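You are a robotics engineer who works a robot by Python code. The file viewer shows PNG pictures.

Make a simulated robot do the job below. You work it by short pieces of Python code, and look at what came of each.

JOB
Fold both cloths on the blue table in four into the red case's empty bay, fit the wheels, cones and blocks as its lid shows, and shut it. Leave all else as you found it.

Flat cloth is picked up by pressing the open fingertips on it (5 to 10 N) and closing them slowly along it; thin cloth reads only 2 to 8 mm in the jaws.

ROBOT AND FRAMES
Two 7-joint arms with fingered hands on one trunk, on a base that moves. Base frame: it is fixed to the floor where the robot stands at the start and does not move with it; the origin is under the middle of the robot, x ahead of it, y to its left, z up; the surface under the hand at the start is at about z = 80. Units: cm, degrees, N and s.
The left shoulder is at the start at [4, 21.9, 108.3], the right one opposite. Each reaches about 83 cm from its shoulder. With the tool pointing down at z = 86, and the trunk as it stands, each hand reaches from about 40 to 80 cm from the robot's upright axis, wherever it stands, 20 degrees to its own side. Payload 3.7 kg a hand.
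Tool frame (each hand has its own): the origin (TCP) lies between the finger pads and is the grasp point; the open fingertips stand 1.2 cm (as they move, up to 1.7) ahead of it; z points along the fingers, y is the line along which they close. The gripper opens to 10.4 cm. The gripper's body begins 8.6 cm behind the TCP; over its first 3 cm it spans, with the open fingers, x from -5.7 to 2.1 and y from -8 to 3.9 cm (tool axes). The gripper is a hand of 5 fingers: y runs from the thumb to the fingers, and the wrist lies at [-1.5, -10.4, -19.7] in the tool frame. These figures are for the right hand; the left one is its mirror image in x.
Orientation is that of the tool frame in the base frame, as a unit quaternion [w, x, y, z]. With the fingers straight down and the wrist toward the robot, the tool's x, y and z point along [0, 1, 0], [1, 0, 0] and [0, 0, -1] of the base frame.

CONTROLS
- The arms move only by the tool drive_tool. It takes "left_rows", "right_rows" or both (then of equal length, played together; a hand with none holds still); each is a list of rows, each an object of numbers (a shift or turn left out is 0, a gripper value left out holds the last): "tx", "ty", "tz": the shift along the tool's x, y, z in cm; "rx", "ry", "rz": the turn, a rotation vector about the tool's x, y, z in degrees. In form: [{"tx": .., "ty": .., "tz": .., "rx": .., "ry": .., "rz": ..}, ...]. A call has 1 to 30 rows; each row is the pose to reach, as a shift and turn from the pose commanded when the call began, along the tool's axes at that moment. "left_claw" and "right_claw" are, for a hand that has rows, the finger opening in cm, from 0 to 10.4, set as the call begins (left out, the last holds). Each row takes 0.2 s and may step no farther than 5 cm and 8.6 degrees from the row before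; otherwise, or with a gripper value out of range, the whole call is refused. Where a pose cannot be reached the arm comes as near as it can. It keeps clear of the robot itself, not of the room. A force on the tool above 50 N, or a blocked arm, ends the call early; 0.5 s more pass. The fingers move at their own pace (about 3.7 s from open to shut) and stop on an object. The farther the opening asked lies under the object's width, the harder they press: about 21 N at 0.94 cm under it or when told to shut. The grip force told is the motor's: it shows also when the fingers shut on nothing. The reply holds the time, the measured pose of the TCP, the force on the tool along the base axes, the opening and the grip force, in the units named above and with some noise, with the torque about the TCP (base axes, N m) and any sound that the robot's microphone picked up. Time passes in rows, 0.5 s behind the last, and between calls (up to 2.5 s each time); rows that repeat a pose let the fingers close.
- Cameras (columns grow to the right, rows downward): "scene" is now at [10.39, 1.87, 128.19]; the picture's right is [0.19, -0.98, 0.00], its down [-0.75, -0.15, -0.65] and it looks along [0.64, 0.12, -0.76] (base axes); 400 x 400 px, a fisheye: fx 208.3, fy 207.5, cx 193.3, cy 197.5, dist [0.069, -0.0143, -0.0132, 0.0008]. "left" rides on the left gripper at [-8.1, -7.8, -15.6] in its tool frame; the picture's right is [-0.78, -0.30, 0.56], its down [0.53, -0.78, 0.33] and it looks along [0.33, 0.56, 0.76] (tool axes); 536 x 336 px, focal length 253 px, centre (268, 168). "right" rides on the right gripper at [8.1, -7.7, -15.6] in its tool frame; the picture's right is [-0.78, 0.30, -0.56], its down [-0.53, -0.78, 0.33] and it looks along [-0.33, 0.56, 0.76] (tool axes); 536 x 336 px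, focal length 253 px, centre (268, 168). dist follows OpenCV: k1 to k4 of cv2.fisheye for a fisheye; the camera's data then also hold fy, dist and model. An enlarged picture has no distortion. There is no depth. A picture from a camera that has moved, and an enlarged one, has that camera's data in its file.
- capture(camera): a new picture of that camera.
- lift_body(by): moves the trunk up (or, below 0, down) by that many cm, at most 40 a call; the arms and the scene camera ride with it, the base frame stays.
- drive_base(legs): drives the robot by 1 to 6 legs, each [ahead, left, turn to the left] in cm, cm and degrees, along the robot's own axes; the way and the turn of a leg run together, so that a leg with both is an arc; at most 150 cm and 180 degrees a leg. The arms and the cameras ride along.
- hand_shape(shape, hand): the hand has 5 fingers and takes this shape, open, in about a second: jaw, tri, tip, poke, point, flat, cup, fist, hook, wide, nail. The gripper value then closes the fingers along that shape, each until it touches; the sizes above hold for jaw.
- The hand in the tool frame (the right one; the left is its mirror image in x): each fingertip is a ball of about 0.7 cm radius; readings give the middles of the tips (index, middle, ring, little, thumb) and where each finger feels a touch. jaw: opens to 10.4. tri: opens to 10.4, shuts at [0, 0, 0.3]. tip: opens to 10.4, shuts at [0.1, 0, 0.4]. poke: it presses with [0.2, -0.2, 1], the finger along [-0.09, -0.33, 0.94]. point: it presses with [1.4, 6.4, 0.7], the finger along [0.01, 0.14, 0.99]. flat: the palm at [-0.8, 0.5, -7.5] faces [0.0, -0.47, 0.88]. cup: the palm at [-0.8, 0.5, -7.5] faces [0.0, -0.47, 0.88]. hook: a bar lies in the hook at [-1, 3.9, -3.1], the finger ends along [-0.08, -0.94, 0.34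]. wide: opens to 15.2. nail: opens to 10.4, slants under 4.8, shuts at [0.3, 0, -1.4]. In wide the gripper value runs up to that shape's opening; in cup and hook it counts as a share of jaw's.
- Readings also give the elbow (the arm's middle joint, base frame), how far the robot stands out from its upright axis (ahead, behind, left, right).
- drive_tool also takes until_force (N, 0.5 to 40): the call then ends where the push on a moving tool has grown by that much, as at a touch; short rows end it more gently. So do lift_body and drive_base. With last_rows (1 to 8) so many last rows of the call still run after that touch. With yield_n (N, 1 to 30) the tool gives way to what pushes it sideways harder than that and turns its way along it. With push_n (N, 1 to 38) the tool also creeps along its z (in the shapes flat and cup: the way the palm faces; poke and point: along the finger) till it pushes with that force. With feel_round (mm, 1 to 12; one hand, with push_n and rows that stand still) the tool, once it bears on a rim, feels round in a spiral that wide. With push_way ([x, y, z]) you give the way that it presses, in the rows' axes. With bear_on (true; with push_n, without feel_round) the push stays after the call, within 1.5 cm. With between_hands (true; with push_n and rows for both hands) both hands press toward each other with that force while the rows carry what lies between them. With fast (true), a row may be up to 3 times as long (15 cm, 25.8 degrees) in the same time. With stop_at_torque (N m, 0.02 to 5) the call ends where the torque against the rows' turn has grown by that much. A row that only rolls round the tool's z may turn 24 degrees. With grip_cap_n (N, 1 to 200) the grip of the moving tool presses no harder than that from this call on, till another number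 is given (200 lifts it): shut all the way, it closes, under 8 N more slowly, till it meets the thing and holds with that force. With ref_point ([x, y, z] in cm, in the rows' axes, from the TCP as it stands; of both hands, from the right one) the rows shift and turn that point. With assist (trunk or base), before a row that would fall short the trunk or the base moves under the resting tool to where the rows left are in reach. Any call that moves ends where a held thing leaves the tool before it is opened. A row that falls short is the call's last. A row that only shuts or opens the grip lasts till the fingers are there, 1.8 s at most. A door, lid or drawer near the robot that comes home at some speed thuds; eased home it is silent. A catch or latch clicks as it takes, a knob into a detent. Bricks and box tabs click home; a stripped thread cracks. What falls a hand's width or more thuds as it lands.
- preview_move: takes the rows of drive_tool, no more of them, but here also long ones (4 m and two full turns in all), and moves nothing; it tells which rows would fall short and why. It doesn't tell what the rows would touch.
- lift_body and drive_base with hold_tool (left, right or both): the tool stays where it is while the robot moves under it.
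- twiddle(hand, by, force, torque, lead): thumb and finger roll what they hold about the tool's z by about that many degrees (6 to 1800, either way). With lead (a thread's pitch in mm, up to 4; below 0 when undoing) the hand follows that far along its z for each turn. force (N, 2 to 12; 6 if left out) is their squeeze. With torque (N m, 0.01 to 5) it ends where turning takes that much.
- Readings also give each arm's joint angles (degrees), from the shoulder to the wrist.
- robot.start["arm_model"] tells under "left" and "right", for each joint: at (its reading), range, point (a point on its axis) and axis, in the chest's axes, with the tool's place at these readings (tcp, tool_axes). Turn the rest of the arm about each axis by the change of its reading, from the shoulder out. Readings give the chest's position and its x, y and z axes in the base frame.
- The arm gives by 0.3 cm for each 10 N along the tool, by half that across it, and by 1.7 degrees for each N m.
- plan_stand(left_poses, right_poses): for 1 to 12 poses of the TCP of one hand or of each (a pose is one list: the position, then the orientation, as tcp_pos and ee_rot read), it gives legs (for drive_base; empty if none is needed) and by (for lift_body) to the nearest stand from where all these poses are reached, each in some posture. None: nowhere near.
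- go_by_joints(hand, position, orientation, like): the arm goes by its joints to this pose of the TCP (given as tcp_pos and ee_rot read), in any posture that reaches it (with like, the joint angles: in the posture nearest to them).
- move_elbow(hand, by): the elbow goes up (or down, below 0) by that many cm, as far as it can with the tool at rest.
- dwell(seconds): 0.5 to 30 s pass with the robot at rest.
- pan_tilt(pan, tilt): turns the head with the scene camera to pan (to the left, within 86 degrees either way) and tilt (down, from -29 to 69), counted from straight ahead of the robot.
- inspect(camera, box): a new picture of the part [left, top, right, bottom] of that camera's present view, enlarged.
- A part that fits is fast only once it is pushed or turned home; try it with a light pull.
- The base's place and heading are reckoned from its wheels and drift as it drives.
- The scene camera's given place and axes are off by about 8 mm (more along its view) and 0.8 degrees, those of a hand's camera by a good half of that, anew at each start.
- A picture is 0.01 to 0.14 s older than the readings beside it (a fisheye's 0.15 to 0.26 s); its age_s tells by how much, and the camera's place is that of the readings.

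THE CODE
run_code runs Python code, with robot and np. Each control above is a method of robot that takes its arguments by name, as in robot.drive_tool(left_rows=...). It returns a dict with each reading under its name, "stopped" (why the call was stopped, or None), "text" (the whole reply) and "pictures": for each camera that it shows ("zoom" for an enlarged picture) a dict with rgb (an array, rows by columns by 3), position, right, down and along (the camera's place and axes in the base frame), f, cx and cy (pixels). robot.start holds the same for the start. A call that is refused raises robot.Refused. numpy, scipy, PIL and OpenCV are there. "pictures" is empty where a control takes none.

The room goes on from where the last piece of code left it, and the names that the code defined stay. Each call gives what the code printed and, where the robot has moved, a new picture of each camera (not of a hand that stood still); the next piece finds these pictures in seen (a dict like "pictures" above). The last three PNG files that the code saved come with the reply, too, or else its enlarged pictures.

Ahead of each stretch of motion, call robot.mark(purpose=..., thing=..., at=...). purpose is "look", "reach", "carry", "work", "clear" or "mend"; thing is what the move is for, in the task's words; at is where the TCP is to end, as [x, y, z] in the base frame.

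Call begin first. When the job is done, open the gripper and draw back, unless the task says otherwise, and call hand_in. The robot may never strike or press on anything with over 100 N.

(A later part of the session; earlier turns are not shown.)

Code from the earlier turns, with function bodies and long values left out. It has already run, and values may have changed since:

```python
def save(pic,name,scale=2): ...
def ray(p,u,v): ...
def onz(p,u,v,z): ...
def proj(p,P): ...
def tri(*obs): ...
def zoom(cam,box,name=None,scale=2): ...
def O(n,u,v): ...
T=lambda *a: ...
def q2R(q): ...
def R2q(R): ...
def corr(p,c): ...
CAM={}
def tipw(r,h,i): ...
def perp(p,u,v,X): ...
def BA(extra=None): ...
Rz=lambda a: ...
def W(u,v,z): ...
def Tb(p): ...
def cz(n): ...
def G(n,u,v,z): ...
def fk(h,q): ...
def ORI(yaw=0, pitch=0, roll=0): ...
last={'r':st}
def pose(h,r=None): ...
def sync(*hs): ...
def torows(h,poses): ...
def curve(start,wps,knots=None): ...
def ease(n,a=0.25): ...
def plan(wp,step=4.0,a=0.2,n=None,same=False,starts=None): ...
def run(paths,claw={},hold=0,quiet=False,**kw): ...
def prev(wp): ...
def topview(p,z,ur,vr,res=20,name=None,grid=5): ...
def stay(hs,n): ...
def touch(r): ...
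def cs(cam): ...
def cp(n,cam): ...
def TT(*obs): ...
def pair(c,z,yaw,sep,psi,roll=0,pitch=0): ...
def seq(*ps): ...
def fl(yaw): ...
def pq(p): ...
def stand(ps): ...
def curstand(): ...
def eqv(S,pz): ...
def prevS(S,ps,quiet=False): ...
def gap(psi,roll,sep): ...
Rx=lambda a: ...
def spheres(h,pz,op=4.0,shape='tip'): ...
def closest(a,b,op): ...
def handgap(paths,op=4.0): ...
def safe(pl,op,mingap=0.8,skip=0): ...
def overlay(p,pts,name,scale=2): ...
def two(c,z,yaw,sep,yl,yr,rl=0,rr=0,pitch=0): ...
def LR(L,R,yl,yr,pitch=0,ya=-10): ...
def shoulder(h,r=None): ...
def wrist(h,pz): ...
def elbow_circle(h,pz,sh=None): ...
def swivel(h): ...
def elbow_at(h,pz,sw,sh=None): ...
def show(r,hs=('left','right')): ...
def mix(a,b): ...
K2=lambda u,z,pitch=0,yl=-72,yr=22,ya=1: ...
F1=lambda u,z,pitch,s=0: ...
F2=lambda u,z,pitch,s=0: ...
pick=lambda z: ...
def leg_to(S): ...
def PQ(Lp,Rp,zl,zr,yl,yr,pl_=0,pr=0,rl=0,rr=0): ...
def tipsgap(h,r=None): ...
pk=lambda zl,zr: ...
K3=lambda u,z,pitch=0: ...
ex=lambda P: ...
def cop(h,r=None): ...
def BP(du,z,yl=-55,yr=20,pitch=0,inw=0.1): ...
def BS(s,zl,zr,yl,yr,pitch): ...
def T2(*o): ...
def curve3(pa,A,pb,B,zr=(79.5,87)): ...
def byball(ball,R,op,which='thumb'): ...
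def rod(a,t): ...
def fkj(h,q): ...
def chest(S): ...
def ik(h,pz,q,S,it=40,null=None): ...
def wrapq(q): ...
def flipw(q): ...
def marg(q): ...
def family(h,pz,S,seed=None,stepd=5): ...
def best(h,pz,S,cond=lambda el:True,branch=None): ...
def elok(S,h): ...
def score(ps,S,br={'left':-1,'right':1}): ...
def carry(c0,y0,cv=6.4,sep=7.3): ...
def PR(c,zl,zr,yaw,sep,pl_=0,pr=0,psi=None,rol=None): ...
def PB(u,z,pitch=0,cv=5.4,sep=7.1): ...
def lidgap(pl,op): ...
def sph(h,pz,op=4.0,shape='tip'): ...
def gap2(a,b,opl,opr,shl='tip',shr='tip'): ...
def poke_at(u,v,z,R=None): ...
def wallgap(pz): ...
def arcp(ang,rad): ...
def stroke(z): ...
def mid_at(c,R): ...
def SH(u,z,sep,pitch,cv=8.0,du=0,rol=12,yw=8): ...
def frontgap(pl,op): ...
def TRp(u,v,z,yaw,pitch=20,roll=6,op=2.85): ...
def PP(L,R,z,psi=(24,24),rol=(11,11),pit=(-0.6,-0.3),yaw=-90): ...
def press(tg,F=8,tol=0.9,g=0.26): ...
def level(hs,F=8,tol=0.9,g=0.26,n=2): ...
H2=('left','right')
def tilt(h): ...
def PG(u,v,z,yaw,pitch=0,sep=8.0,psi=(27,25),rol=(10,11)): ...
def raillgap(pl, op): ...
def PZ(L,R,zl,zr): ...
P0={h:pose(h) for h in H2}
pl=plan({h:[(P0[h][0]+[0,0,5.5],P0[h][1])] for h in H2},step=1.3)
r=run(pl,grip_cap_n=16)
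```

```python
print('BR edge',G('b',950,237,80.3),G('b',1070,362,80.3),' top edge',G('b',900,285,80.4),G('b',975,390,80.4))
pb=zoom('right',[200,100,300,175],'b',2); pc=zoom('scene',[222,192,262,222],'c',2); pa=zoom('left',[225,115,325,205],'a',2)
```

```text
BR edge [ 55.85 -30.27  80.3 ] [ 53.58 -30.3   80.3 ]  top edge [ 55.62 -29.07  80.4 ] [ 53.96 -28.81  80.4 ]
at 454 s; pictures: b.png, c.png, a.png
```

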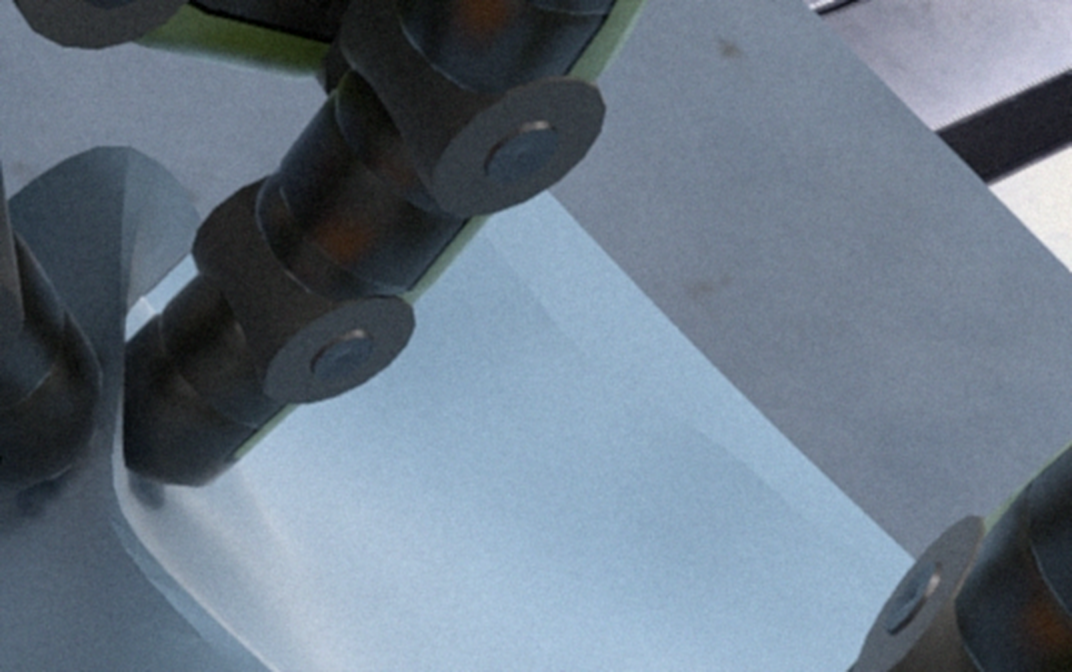

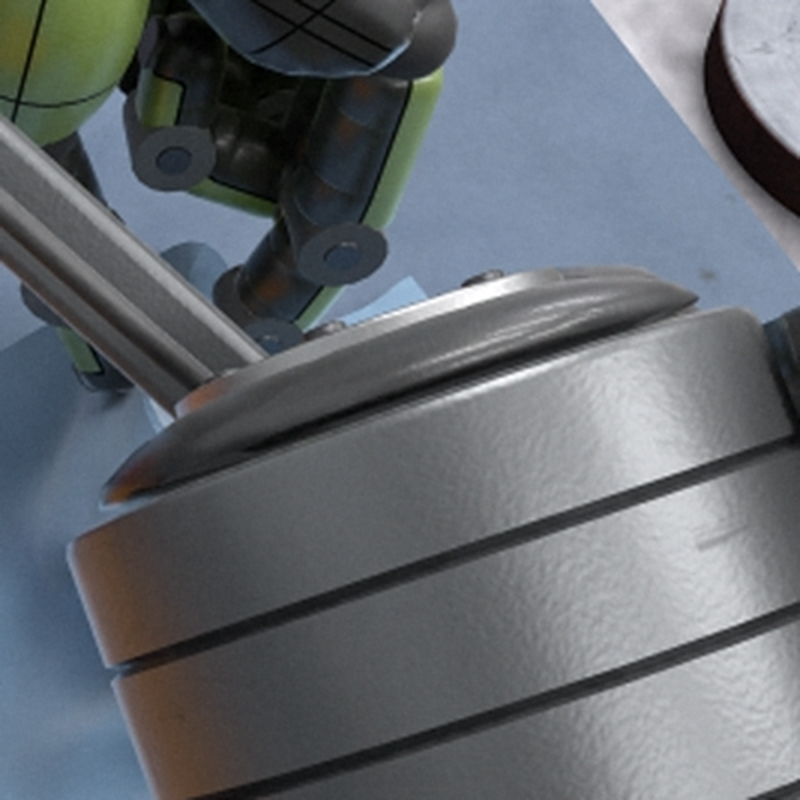

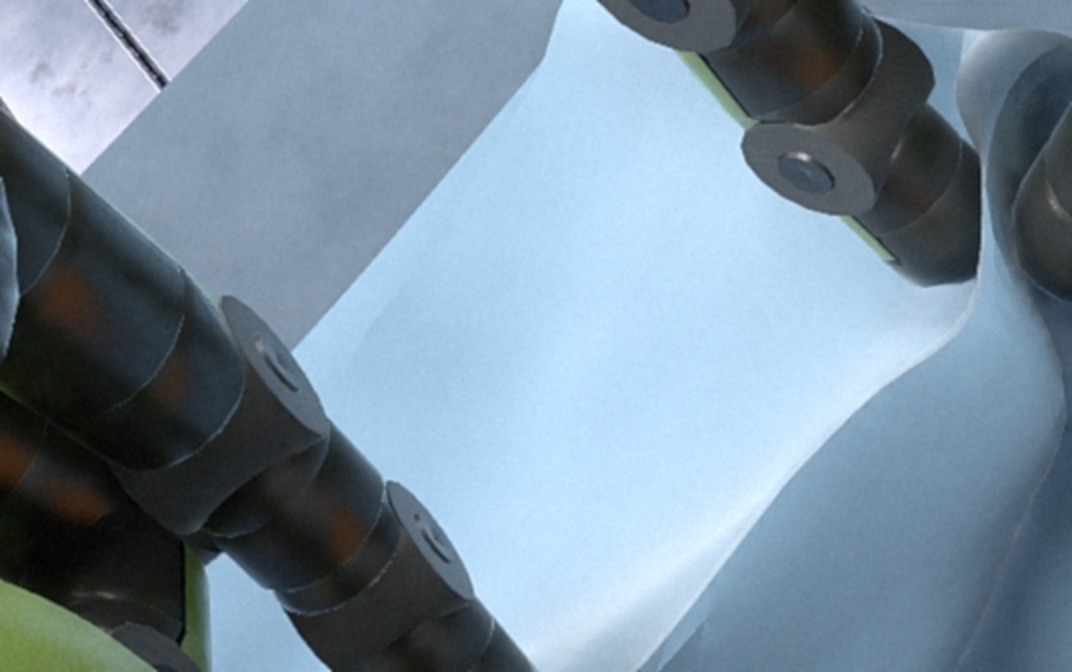

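```python
KG=dict(sep=7.6,psi=(24,25),rol=(13,13))
wp=seq(PG(50.7,-20.4,90.5,-89,0,**KG),PG(51.2,-20.0,94.5,-78,0,**KG),PG(52.0,-19.0,95.5,-58,0,**KG))
pl=plan(wp,step=1.7,same=True); print(len(pl['left']))
if safe(pl,0):
    robot.mark(purpose='carry',thing='blue cloth',at=W(77,9.6,84).round(1).tolist())
    r=run(pl); print([tipsgap(h) for h in H2])
pa=zoom('left',[150,60,536,336],'a',2); pb=zoom('right',[0,60,386,336],'b',2)
pc=zoom('scene',[160,165,290,285],'c',2)
```

```text
14
gap [1.6 1.8 2.  2.1 2.1 2.1 2.1 2.  2.  2.  2.  2.  2.1 2.1]
every row is in reach
t 457.4 stopped None []
  left T [ 55.24 -16.95  95.07] F [-0.17 -0.78 -0.1 ] open 0.72 grip 15.7 q [76.8, 37.2, -63.0, 109.7, 85.9, -72.6, 21.5] elb [ 62.01  21.5  103.69]
  right T [ 48.83 -21.1   94.87] F [ 0.07 -0.63  0.6 ] open 0.43 grip 7.5 q [108.8, 34.5, -97.4, 132.4, -115.6, 79.2, -70.0] elb [ 22.98 -45.96 117.4 ]
[1.45, 1.37]
at 458 s; pictures: scene, right, left, a.png, b.png, c.png
```

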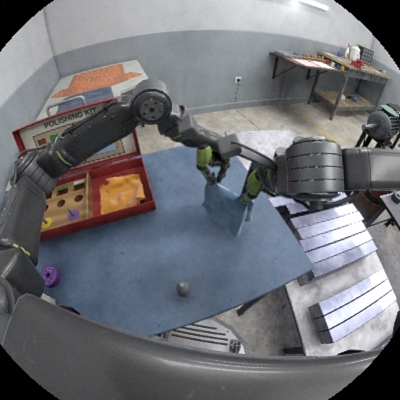

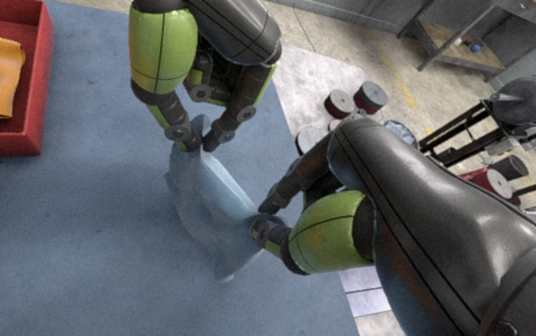

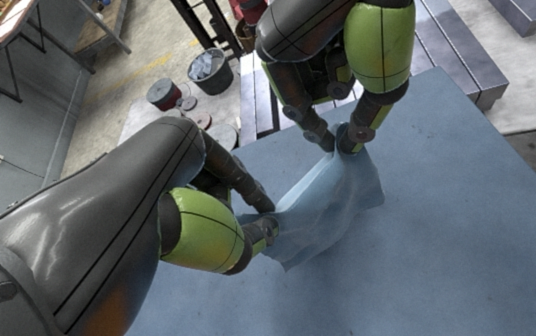

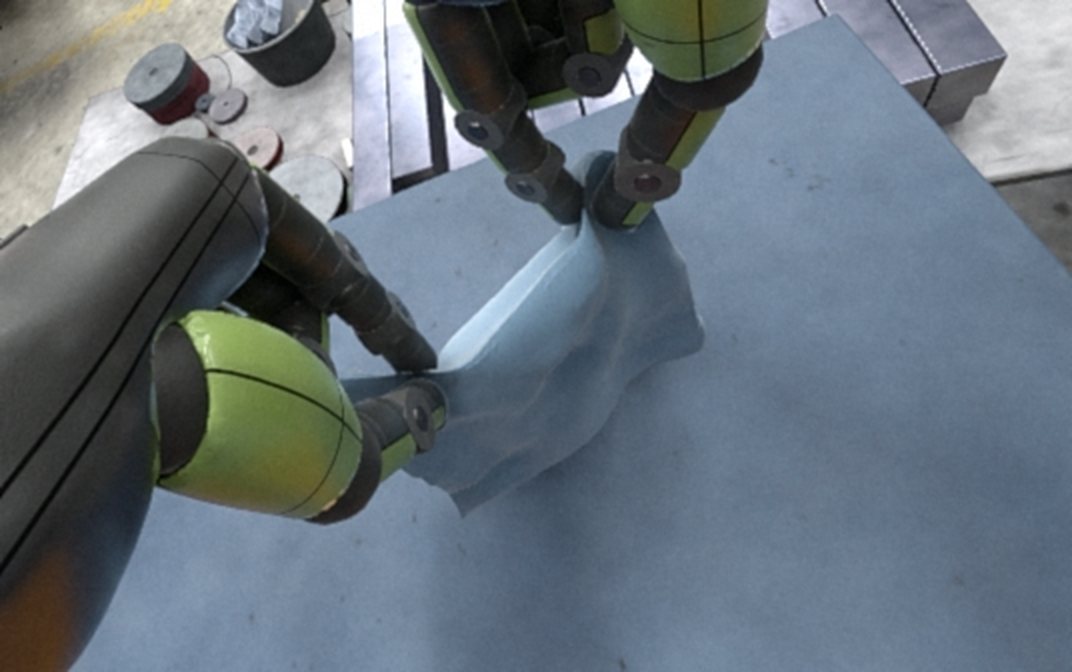

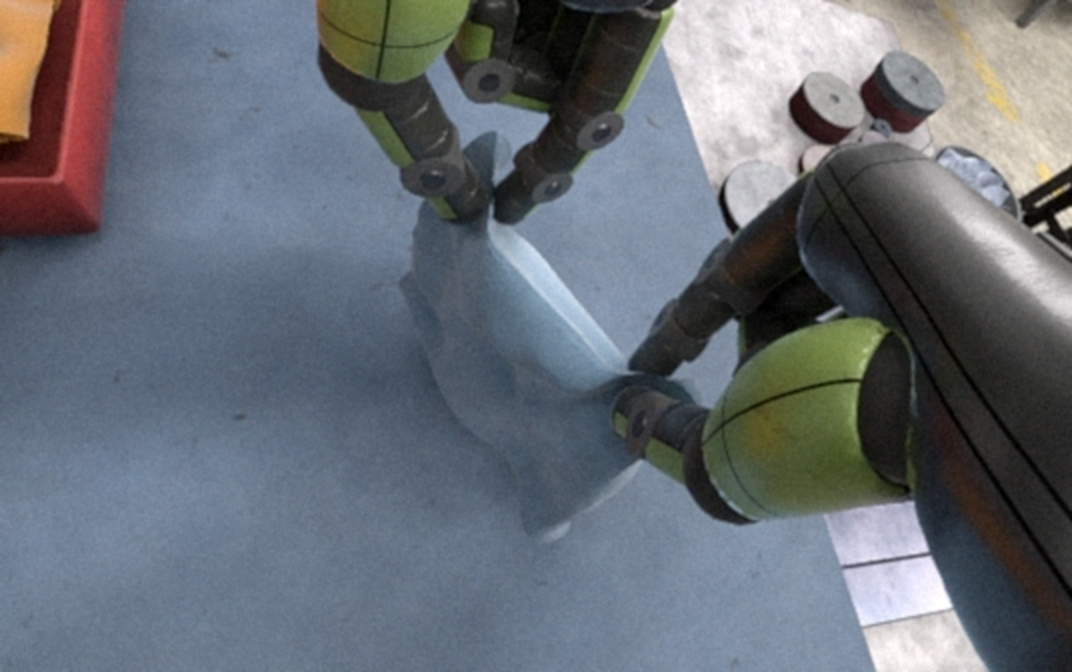

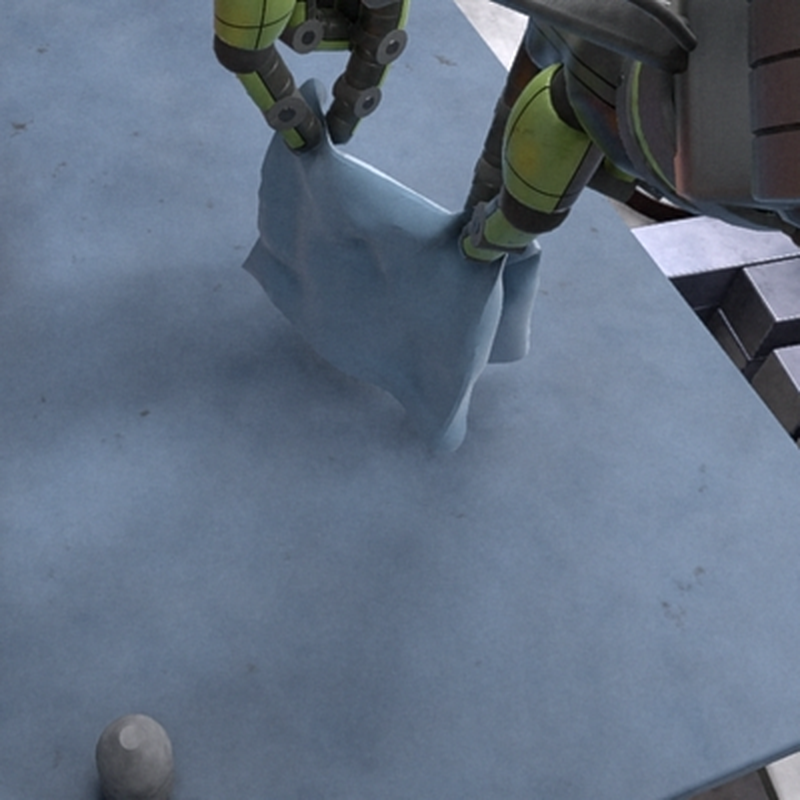

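```python
print(T2(('a',463,516),('b',400,284),('c',243,265)),T2(('a',700,345),('b',535,538),('c',440,450)))
r=robot.drive_base(legs=[[0,0,33.5]]); last['r']=r; show(r); print(curstand()); sync()
pa=zoom('left',[150,60,536,336],'a',2); pb=zoom('right',[0,60,386,336],'b',2)
pc=zoom('scene',[170,150,280,260],'c',2)
```

```text
(array([ 58.16, -15.16,  83.17]), [0.15, 0.18, 0.08]) (array([ 45.95, -19.58,  83.  ]), [0.2, 0.1, 0.1])
t 460.0 stopped None []
  left T [59.34  7.54 95.05] F [ 0.26 -0.67 -0.1 ] open 0.72 grip 16.2 q [76.8, 37.2, -63.0, 109.6, 85.9, -72.6, 21.4] elb [ 43.92  43.33 103.69]
  right T [56.19  0.56 94.88] F [ 0.47 -0.21  0.7 ] open 0.43 grip 7.6 q [108.8, 34.4, -97.4, 132.4, -115.6, 79.3, -69.9] elb [ 48.3  -34.37 117.4 ]
[ 16.26   1.91   3.1  108.76]
at 460 s; pictures: scene, right, left, a.png, b.png, c.png
```

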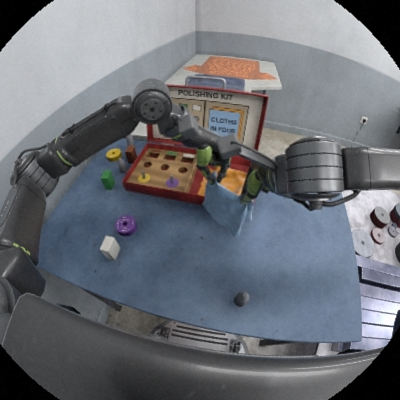

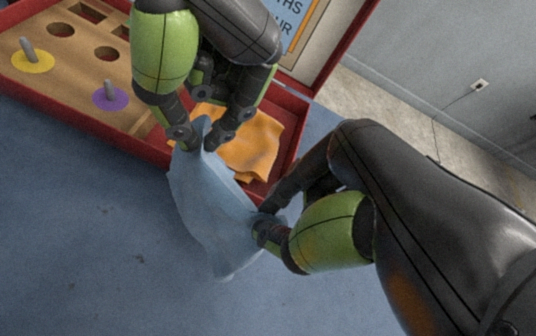

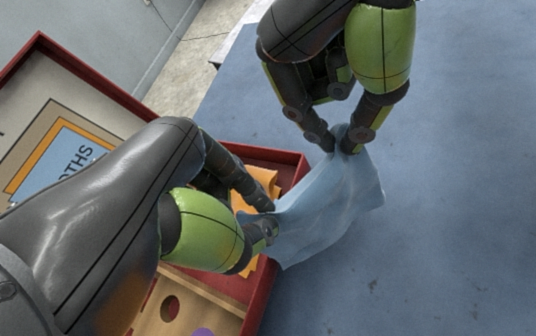

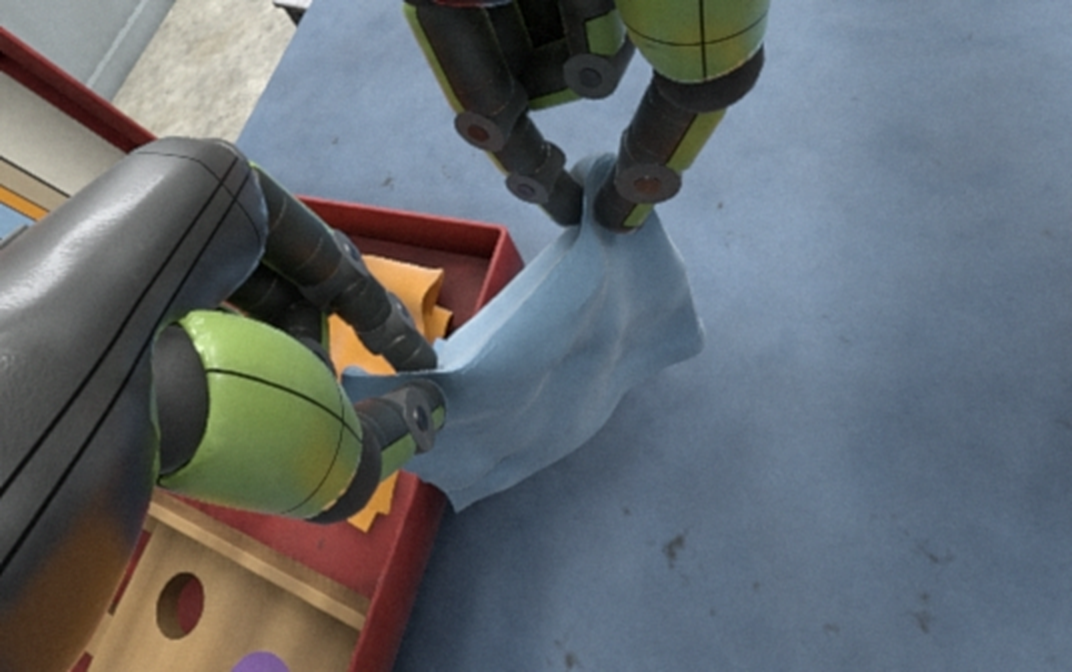

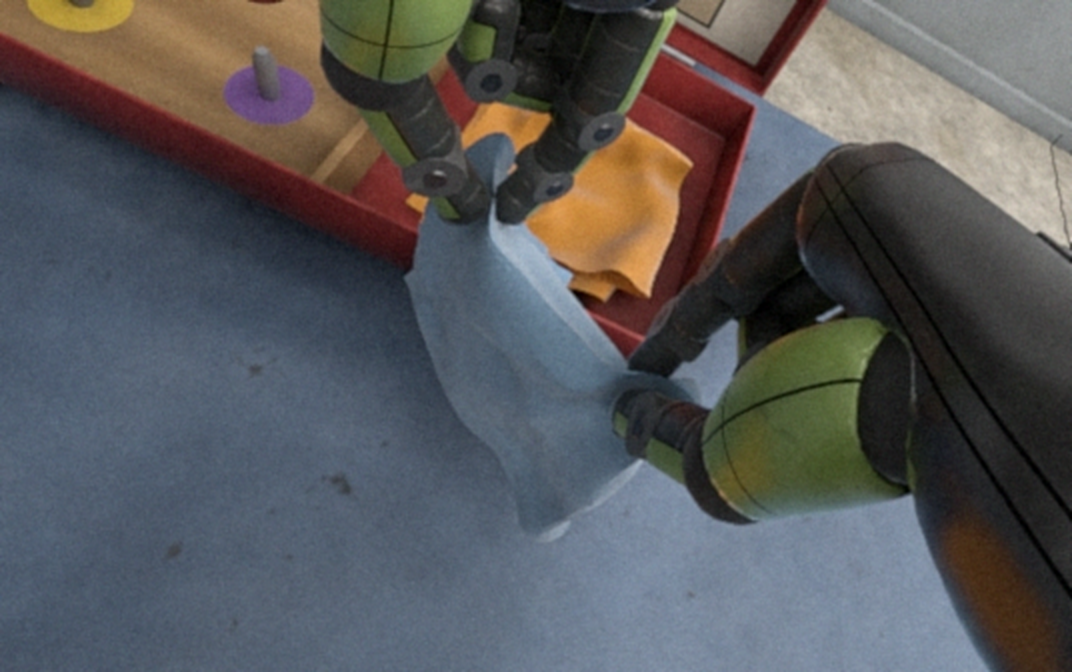

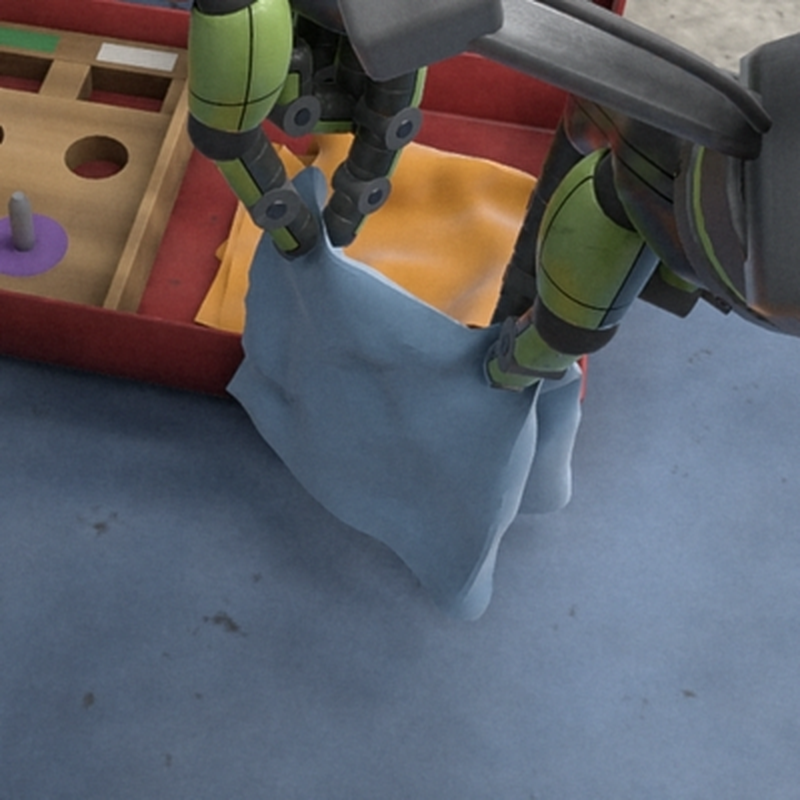

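```python
KG=dict(sep=7.7,psi=(24,25),rol=(12.5,12.5))
wp=seq(PG(59.0,5.0,94.6,-10,0,**KG),PG(63.0,5.5,93.6,0,0,**KG),PG(68.5,5.5,91.0,0,-2,**KG),PG(73.3,5.5,87.6,0,-5,**KG),PG(76.0,5.5,85.3,0,-7,**KG),PG(77.0,5.5,84.6,0,-7,**KG))
pl=plan(wp,step=1.7,same=True); print(len(pl['left']),lidgap(pl,0),raillgap(pl,0))
if safe(pl,0) and raillgap(pl,0)>0.8 and lidgap(pl,0)>1:
    robot.mark(purpose='carry',thing='blue cloth',at=pl['left'][-1][0].round(1).tolist())
    r=run(pl); print([tipsgap(h) for h in H2])
pa=zoom('left',[150,60,536,336],'a',2); pb=zoom('right',[0,60,386,336],'b',2); pc=zoom('scene',[170,130,280,240],'c',2)
```

```text
25 2.2 2.8
gap [2.1 2.1 2.1 2.1 2.  2.  1.9 1.9 1.9 1.9 1.9 1.9 1.9 1.9 1.9 1.9 1.9 1.9 1.9 1.9 1.9 1.9 1.9 1.9 1.9]
every row is in reach
t 465.8 stopped None []
  left T [77.05  9.24 84.57] F [ 0.22 -0.87  0.  ] open 0.72 grip 15.9 q [73.9, 20.8, -68.3, 66.7, 74.5, -64.3, 19.0] elb [ 47.89  35.38 101.09]
  right T [76.99  1.67 84.26] F [ 0.39 -0.09  0.8 ] open 0.43 grip 7.1 q [89.6, 23.9, -98.5, 71.1, -89.7, 47.8, -148.1] elb [ 51.88 -28.91 108.29]
[1.45, 1.37]
at 466 s; pictures: scene, right, left, a.png, b.png, c.png
```

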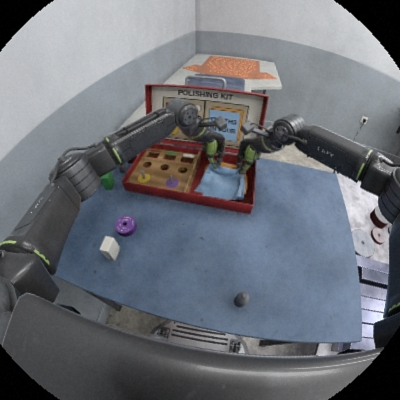

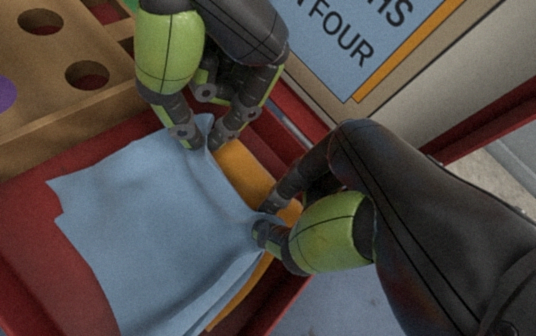

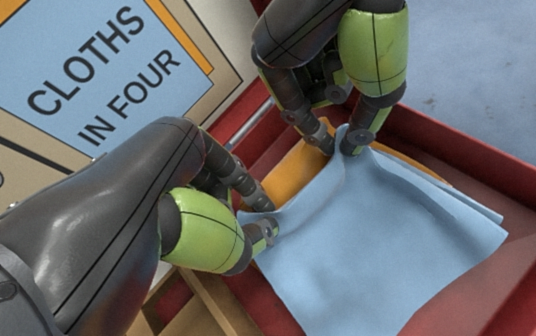

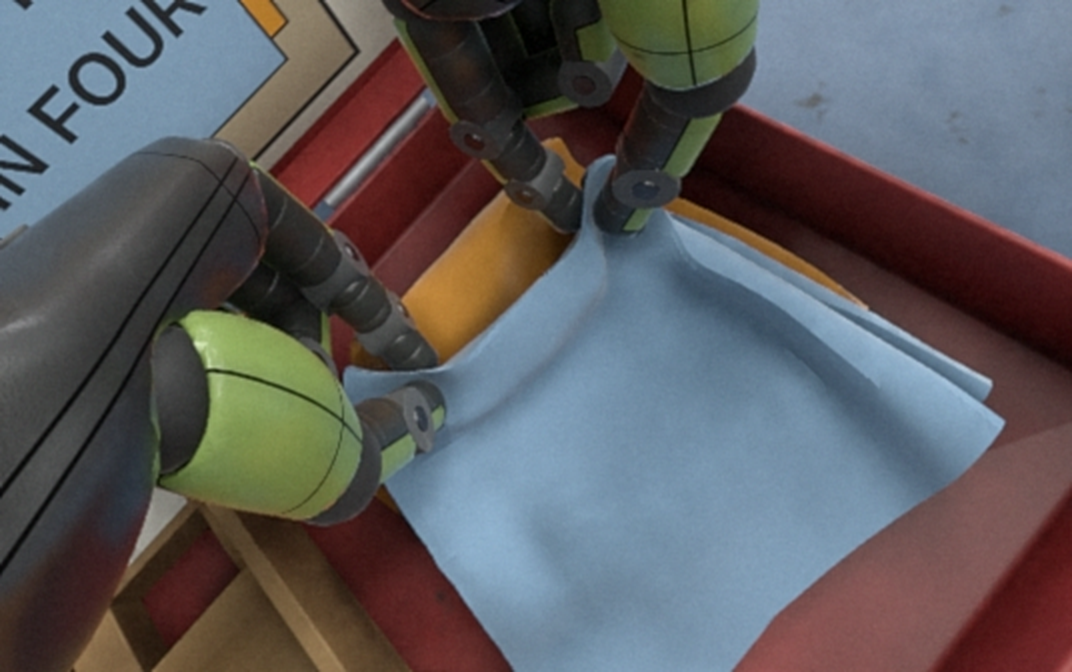

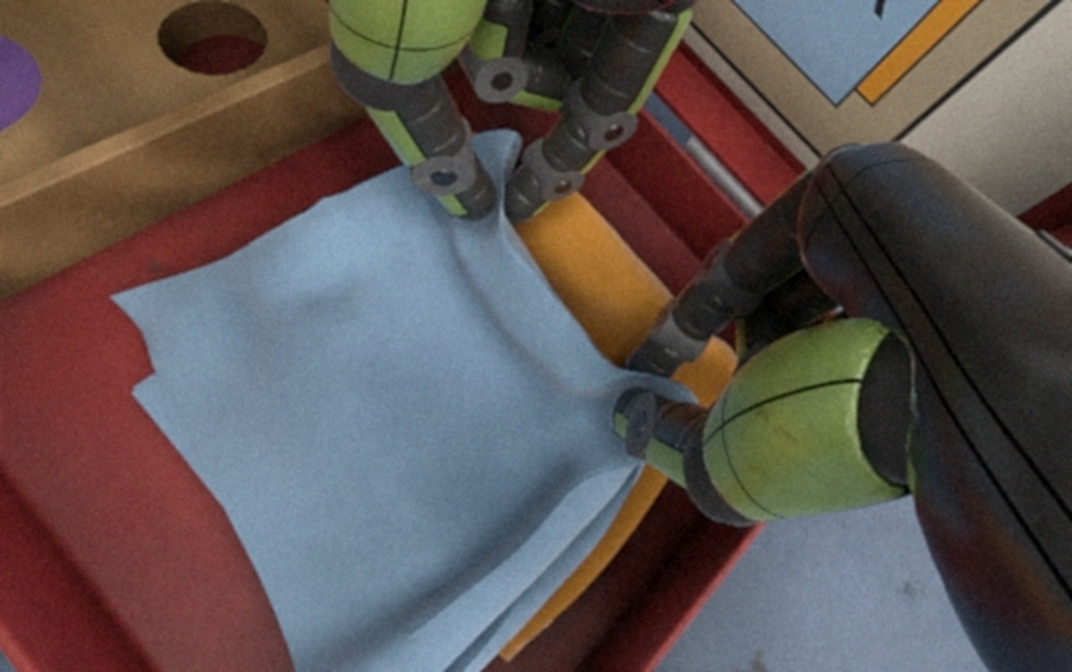

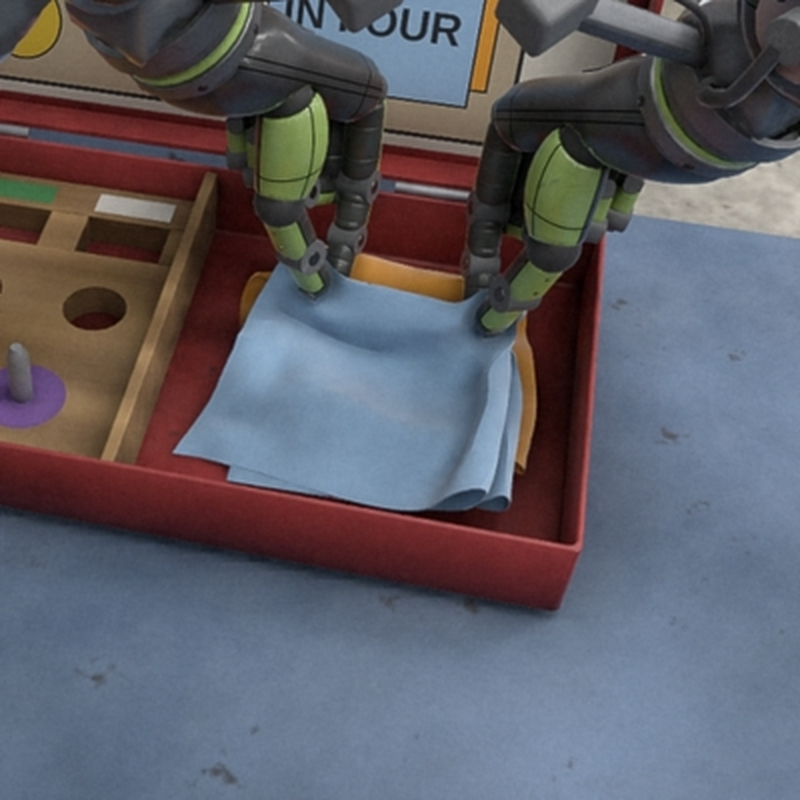

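```python
print('orange front right',T2(('a',868,308),('b',508,660),('c',522,473)))
print('orange ridge right',T2(('a',556,140),('b',733,345)))
print('blue TL',T2(('b',111,297),('c',173,453)),'BL',T2(('b',133,392),('c',227,480)))
print('blue fold ends',T2(('a',1005,422),('c',486,495)),T2(('a',990,380),('c',511,500)))
pc=zoom('scene',[192,168,252,208],'c',2)
B=topview(cz('b'),81.8,(61,85),(-5,19),res=32,name='tb',grid=2)
A=topview(cz('a'),81.8,(61,85),(-5,19),res=32,name='ta',grid=2)
```

```text
orange front right (array([69.48, -1.11, 81.28]), [0.21, 0.15, 0.14])
orange ridge right (array([78.82,  1.11, 85.7 ]), [0.33, 0.33])
blue TL (array([67.69, 14.45, 80.38]), [0.1, 0.1]) BL (array([66.69, 11.67, 80.34]), [0.04, 0.04])
blue fold ends (array([65.91,  0.48, 83.45]), [0.11, 0.11]) (array([66.47, -0.59, 82.75]), [0.07, 0.07])
at 466 s; pictures: c.png, tb.png, ta.png
```

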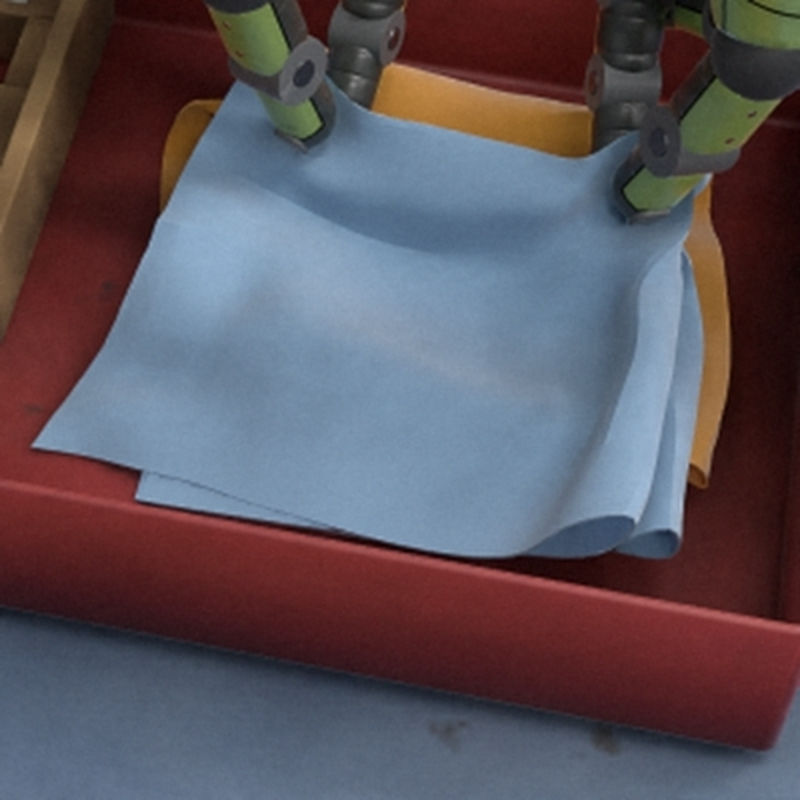

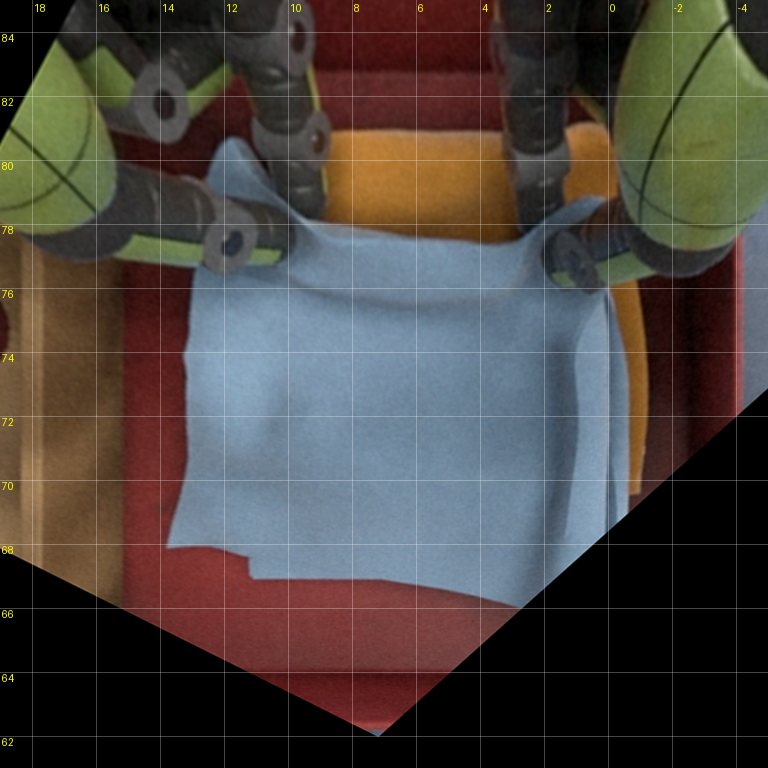

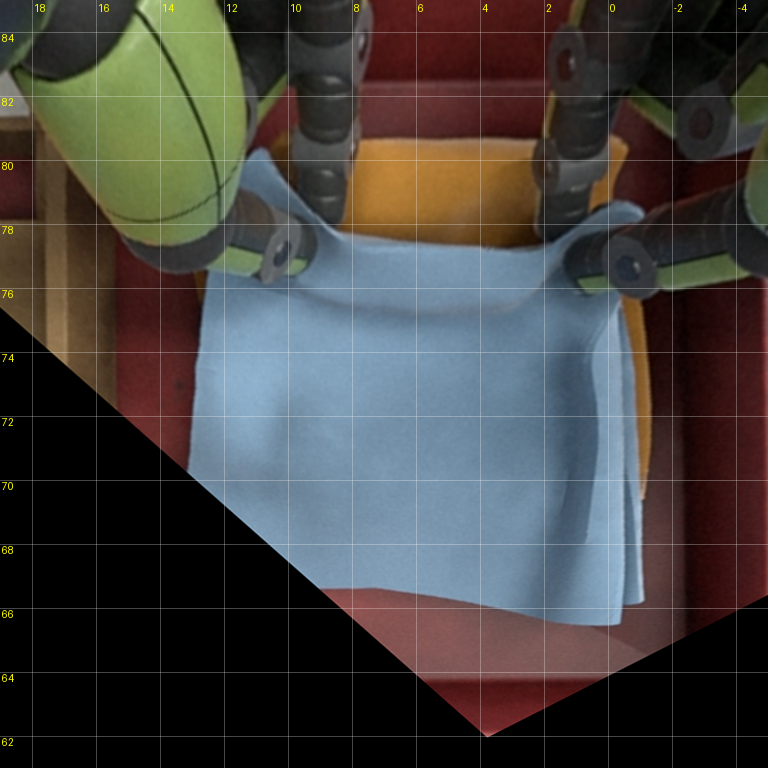

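```python
a=plan(seq(PG(77.6,5.5,84.55,0,-5,**KG),PG(78.4,5.5,84.6,0,0,**KG)),n=5,a=0.1,same=True)
b=plan(seq(PG(78.7,5.5,86.3,0,4,**KG),PG(77.0,5.5,89.5,0,4,8.2,(24,25),(12,12)),PG(73.5,5.5,92.5,0,3,10,(22,23),(11,11))),step=1.8,a=0.15,same=True,starts={h:a[h][-1] for h in a})
pl={h:a[h]+b[h] for h in a}; print(len(pl['left']),lidgap(pl,2.2),raillgap(pl,2.2))
if safe(pl,2.2) and lidgap(pl,2.2)>1 and raillgap(pl,2.2)>0.7:
    robot.mark(purpose='clear',thing='blue cloth',at=pl['left'][-1][0].round(1).tolist())
    r=run(pl,claw={'left':2.2,'right':2.2},grip_cap_n=200)
pa=zoom('left',[150,60,536,336],'a',2); pb=zoom('right',[0,0,386,336],'b',2); pc=zoom('scene',[170,130,280,240],'c',2)
```

```text
13 1.3 1.8
gap [1.9 1.9 1.9 1.9 1.9 1.9 1.9 1.9 2.  2.1 2.2 2.5 2.6]
every row is in reach
t 468.8 stopped None []
  left T [73.5  10.48 92.48] F [ 0.27 -0.16 -0.1 ] open 2.29 grip 0.1 q [77.7, 31.3, -67.5, 90.9, 65.9, -66.9, 34.9] elb [ 45.77  40.65 103.58]
  right T [73.55  0.47 92.13] F [ 0.56 -0.23  0.5 ] open 2.15 grip 0.1 q [99.7, 33.0, -99.7, 93.8, -105.7, 50.0, -127.7] elb [ 49.7  -33.66 113.2 ]
at 469 s; pictures: scene, right, left, a.png, b.png, c.png
```

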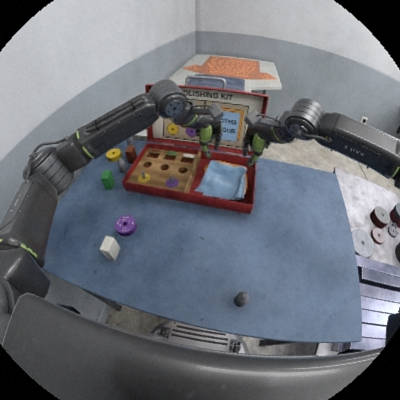

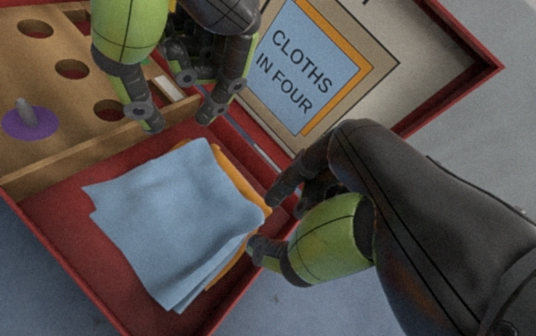

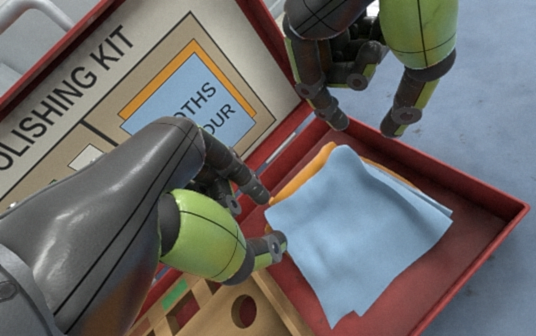

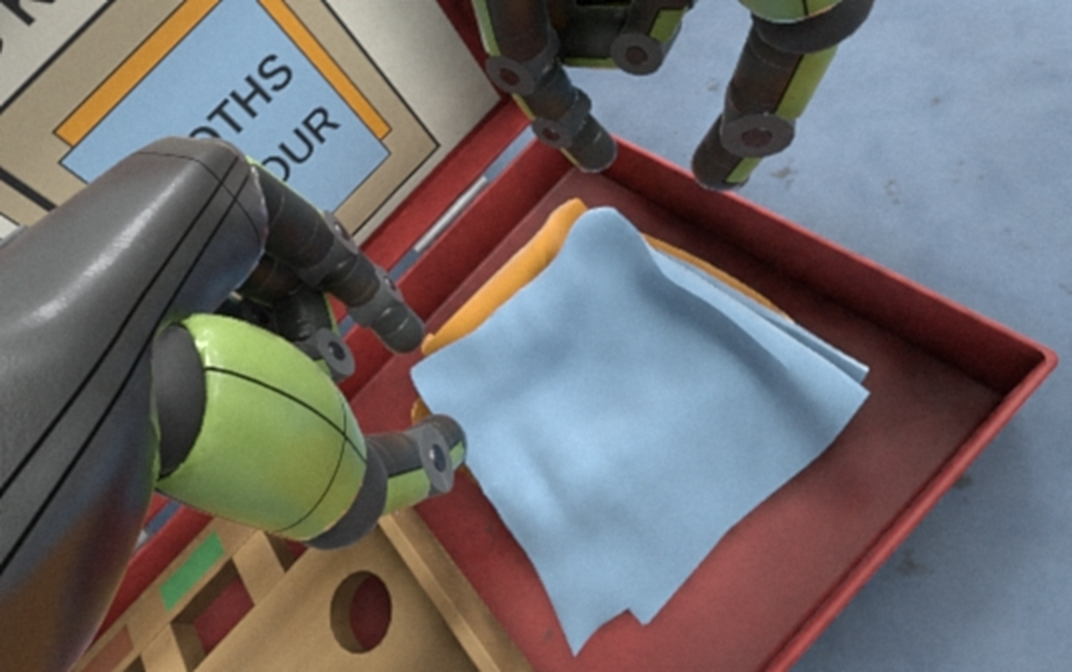

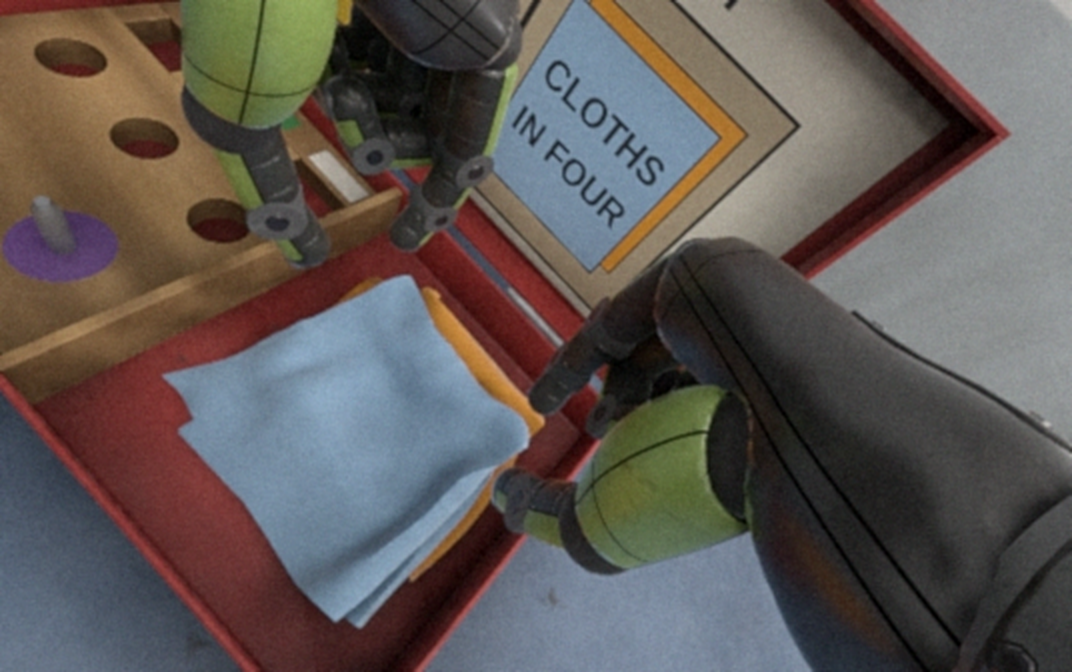

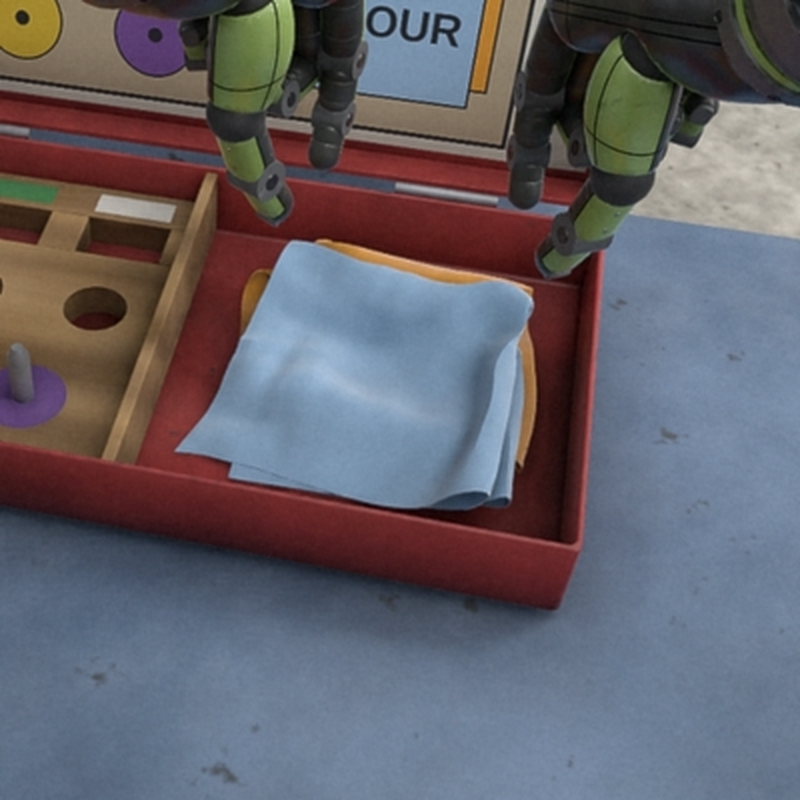

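```python
print(T2(('a',411,371),('b',410,277),('c',295,242)),T2(('a',610,210),('b',528,440),('c',533,293)))
pc=zoom('scene',[92,135,152,195],'c',2)
pd=zoom('scene',[90,205,150,265],'d',2)
CAM['e']='scene'; pe=zoom('scene',[222,280,262,320],'e',2)
print(last['r']['text'])
```

```text
(array([79.99, 11.35, 83.2 ]), [0.22, 0.21, 0.08]) (array([77.71, -0.13, 84.26]), [0.26, 0.21, 0.09])
t: 468.8
left_tcp_pos: [69.49, 26.14, 92.48]
left_ee_rot: [0.076, 0.762, 0.642, -0.049]
left_force: [0.3, -0.1, -0.1]
left_moment: [0.01, 0.04, -0.03]
left_opening: 2.29
left_finger_force: 0.1
left_shape: tip
left_fingertips: [[-0.05, 1.77, 0.43], [0.95, -0.41, -4.74], [2.47, -0.68, -5.49], [3.6, -0.8, -6.26], [0.02, -1.87, 0.35]]
left_joint angles: [77.7, 31.3, -67.5, 90.9, 65.9, -66.9, 34.9]
left_elbow: [35.89, 49.59, 103.58]
right_tcp_pos: [71.7, 16.38, 92.13]
right_ee_rot: [-0.065, 0.452, 0.888, 0.061]
right_force: [0.6, -0.1, 0.5]
right_moment: [-0.02, 0.11, 0.03]
right_opening: 2.15
right_finger_force: 0.1
right_shape: tip
right_fingertips: [[-0.02, 1.86, 0.4], [-0.9, -0.38, -4.82], [-2.52, -0.68, -5.6], [-3.71, -0.8, -6.26], [-0.01, -1.92, 0.24]]
right_joint angles: [99.7, 33.0, -99.7, 93.8, -105.7, 50.0, -127.7]
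right_elbow: [55.81, -22.1, 113.2]
left joints allow a turn about the tool's z of: [90.0, -130.0]
right joints allow a turn about the tool's z of: [130.0, -20.0]
trunk travel left (down, up): [-32.5, 14.6]
robot x, y, heading: [15.46, 5.38, 15.6]
stands out: [63.0, 39.0, 44.0, 44.0]
chest position: [15.72, 5.67, 108.74]
chest axes: [[0.9629, 0.2699, -0.0026], [-0.2699, 0.9629, -0.0001], [0.0025, 0.0008, 1.0]]
head pan, tilt: [11.2, 49.5]
stops so far: 1
at 469 s; pictures: c.png, d.png, e.png
```

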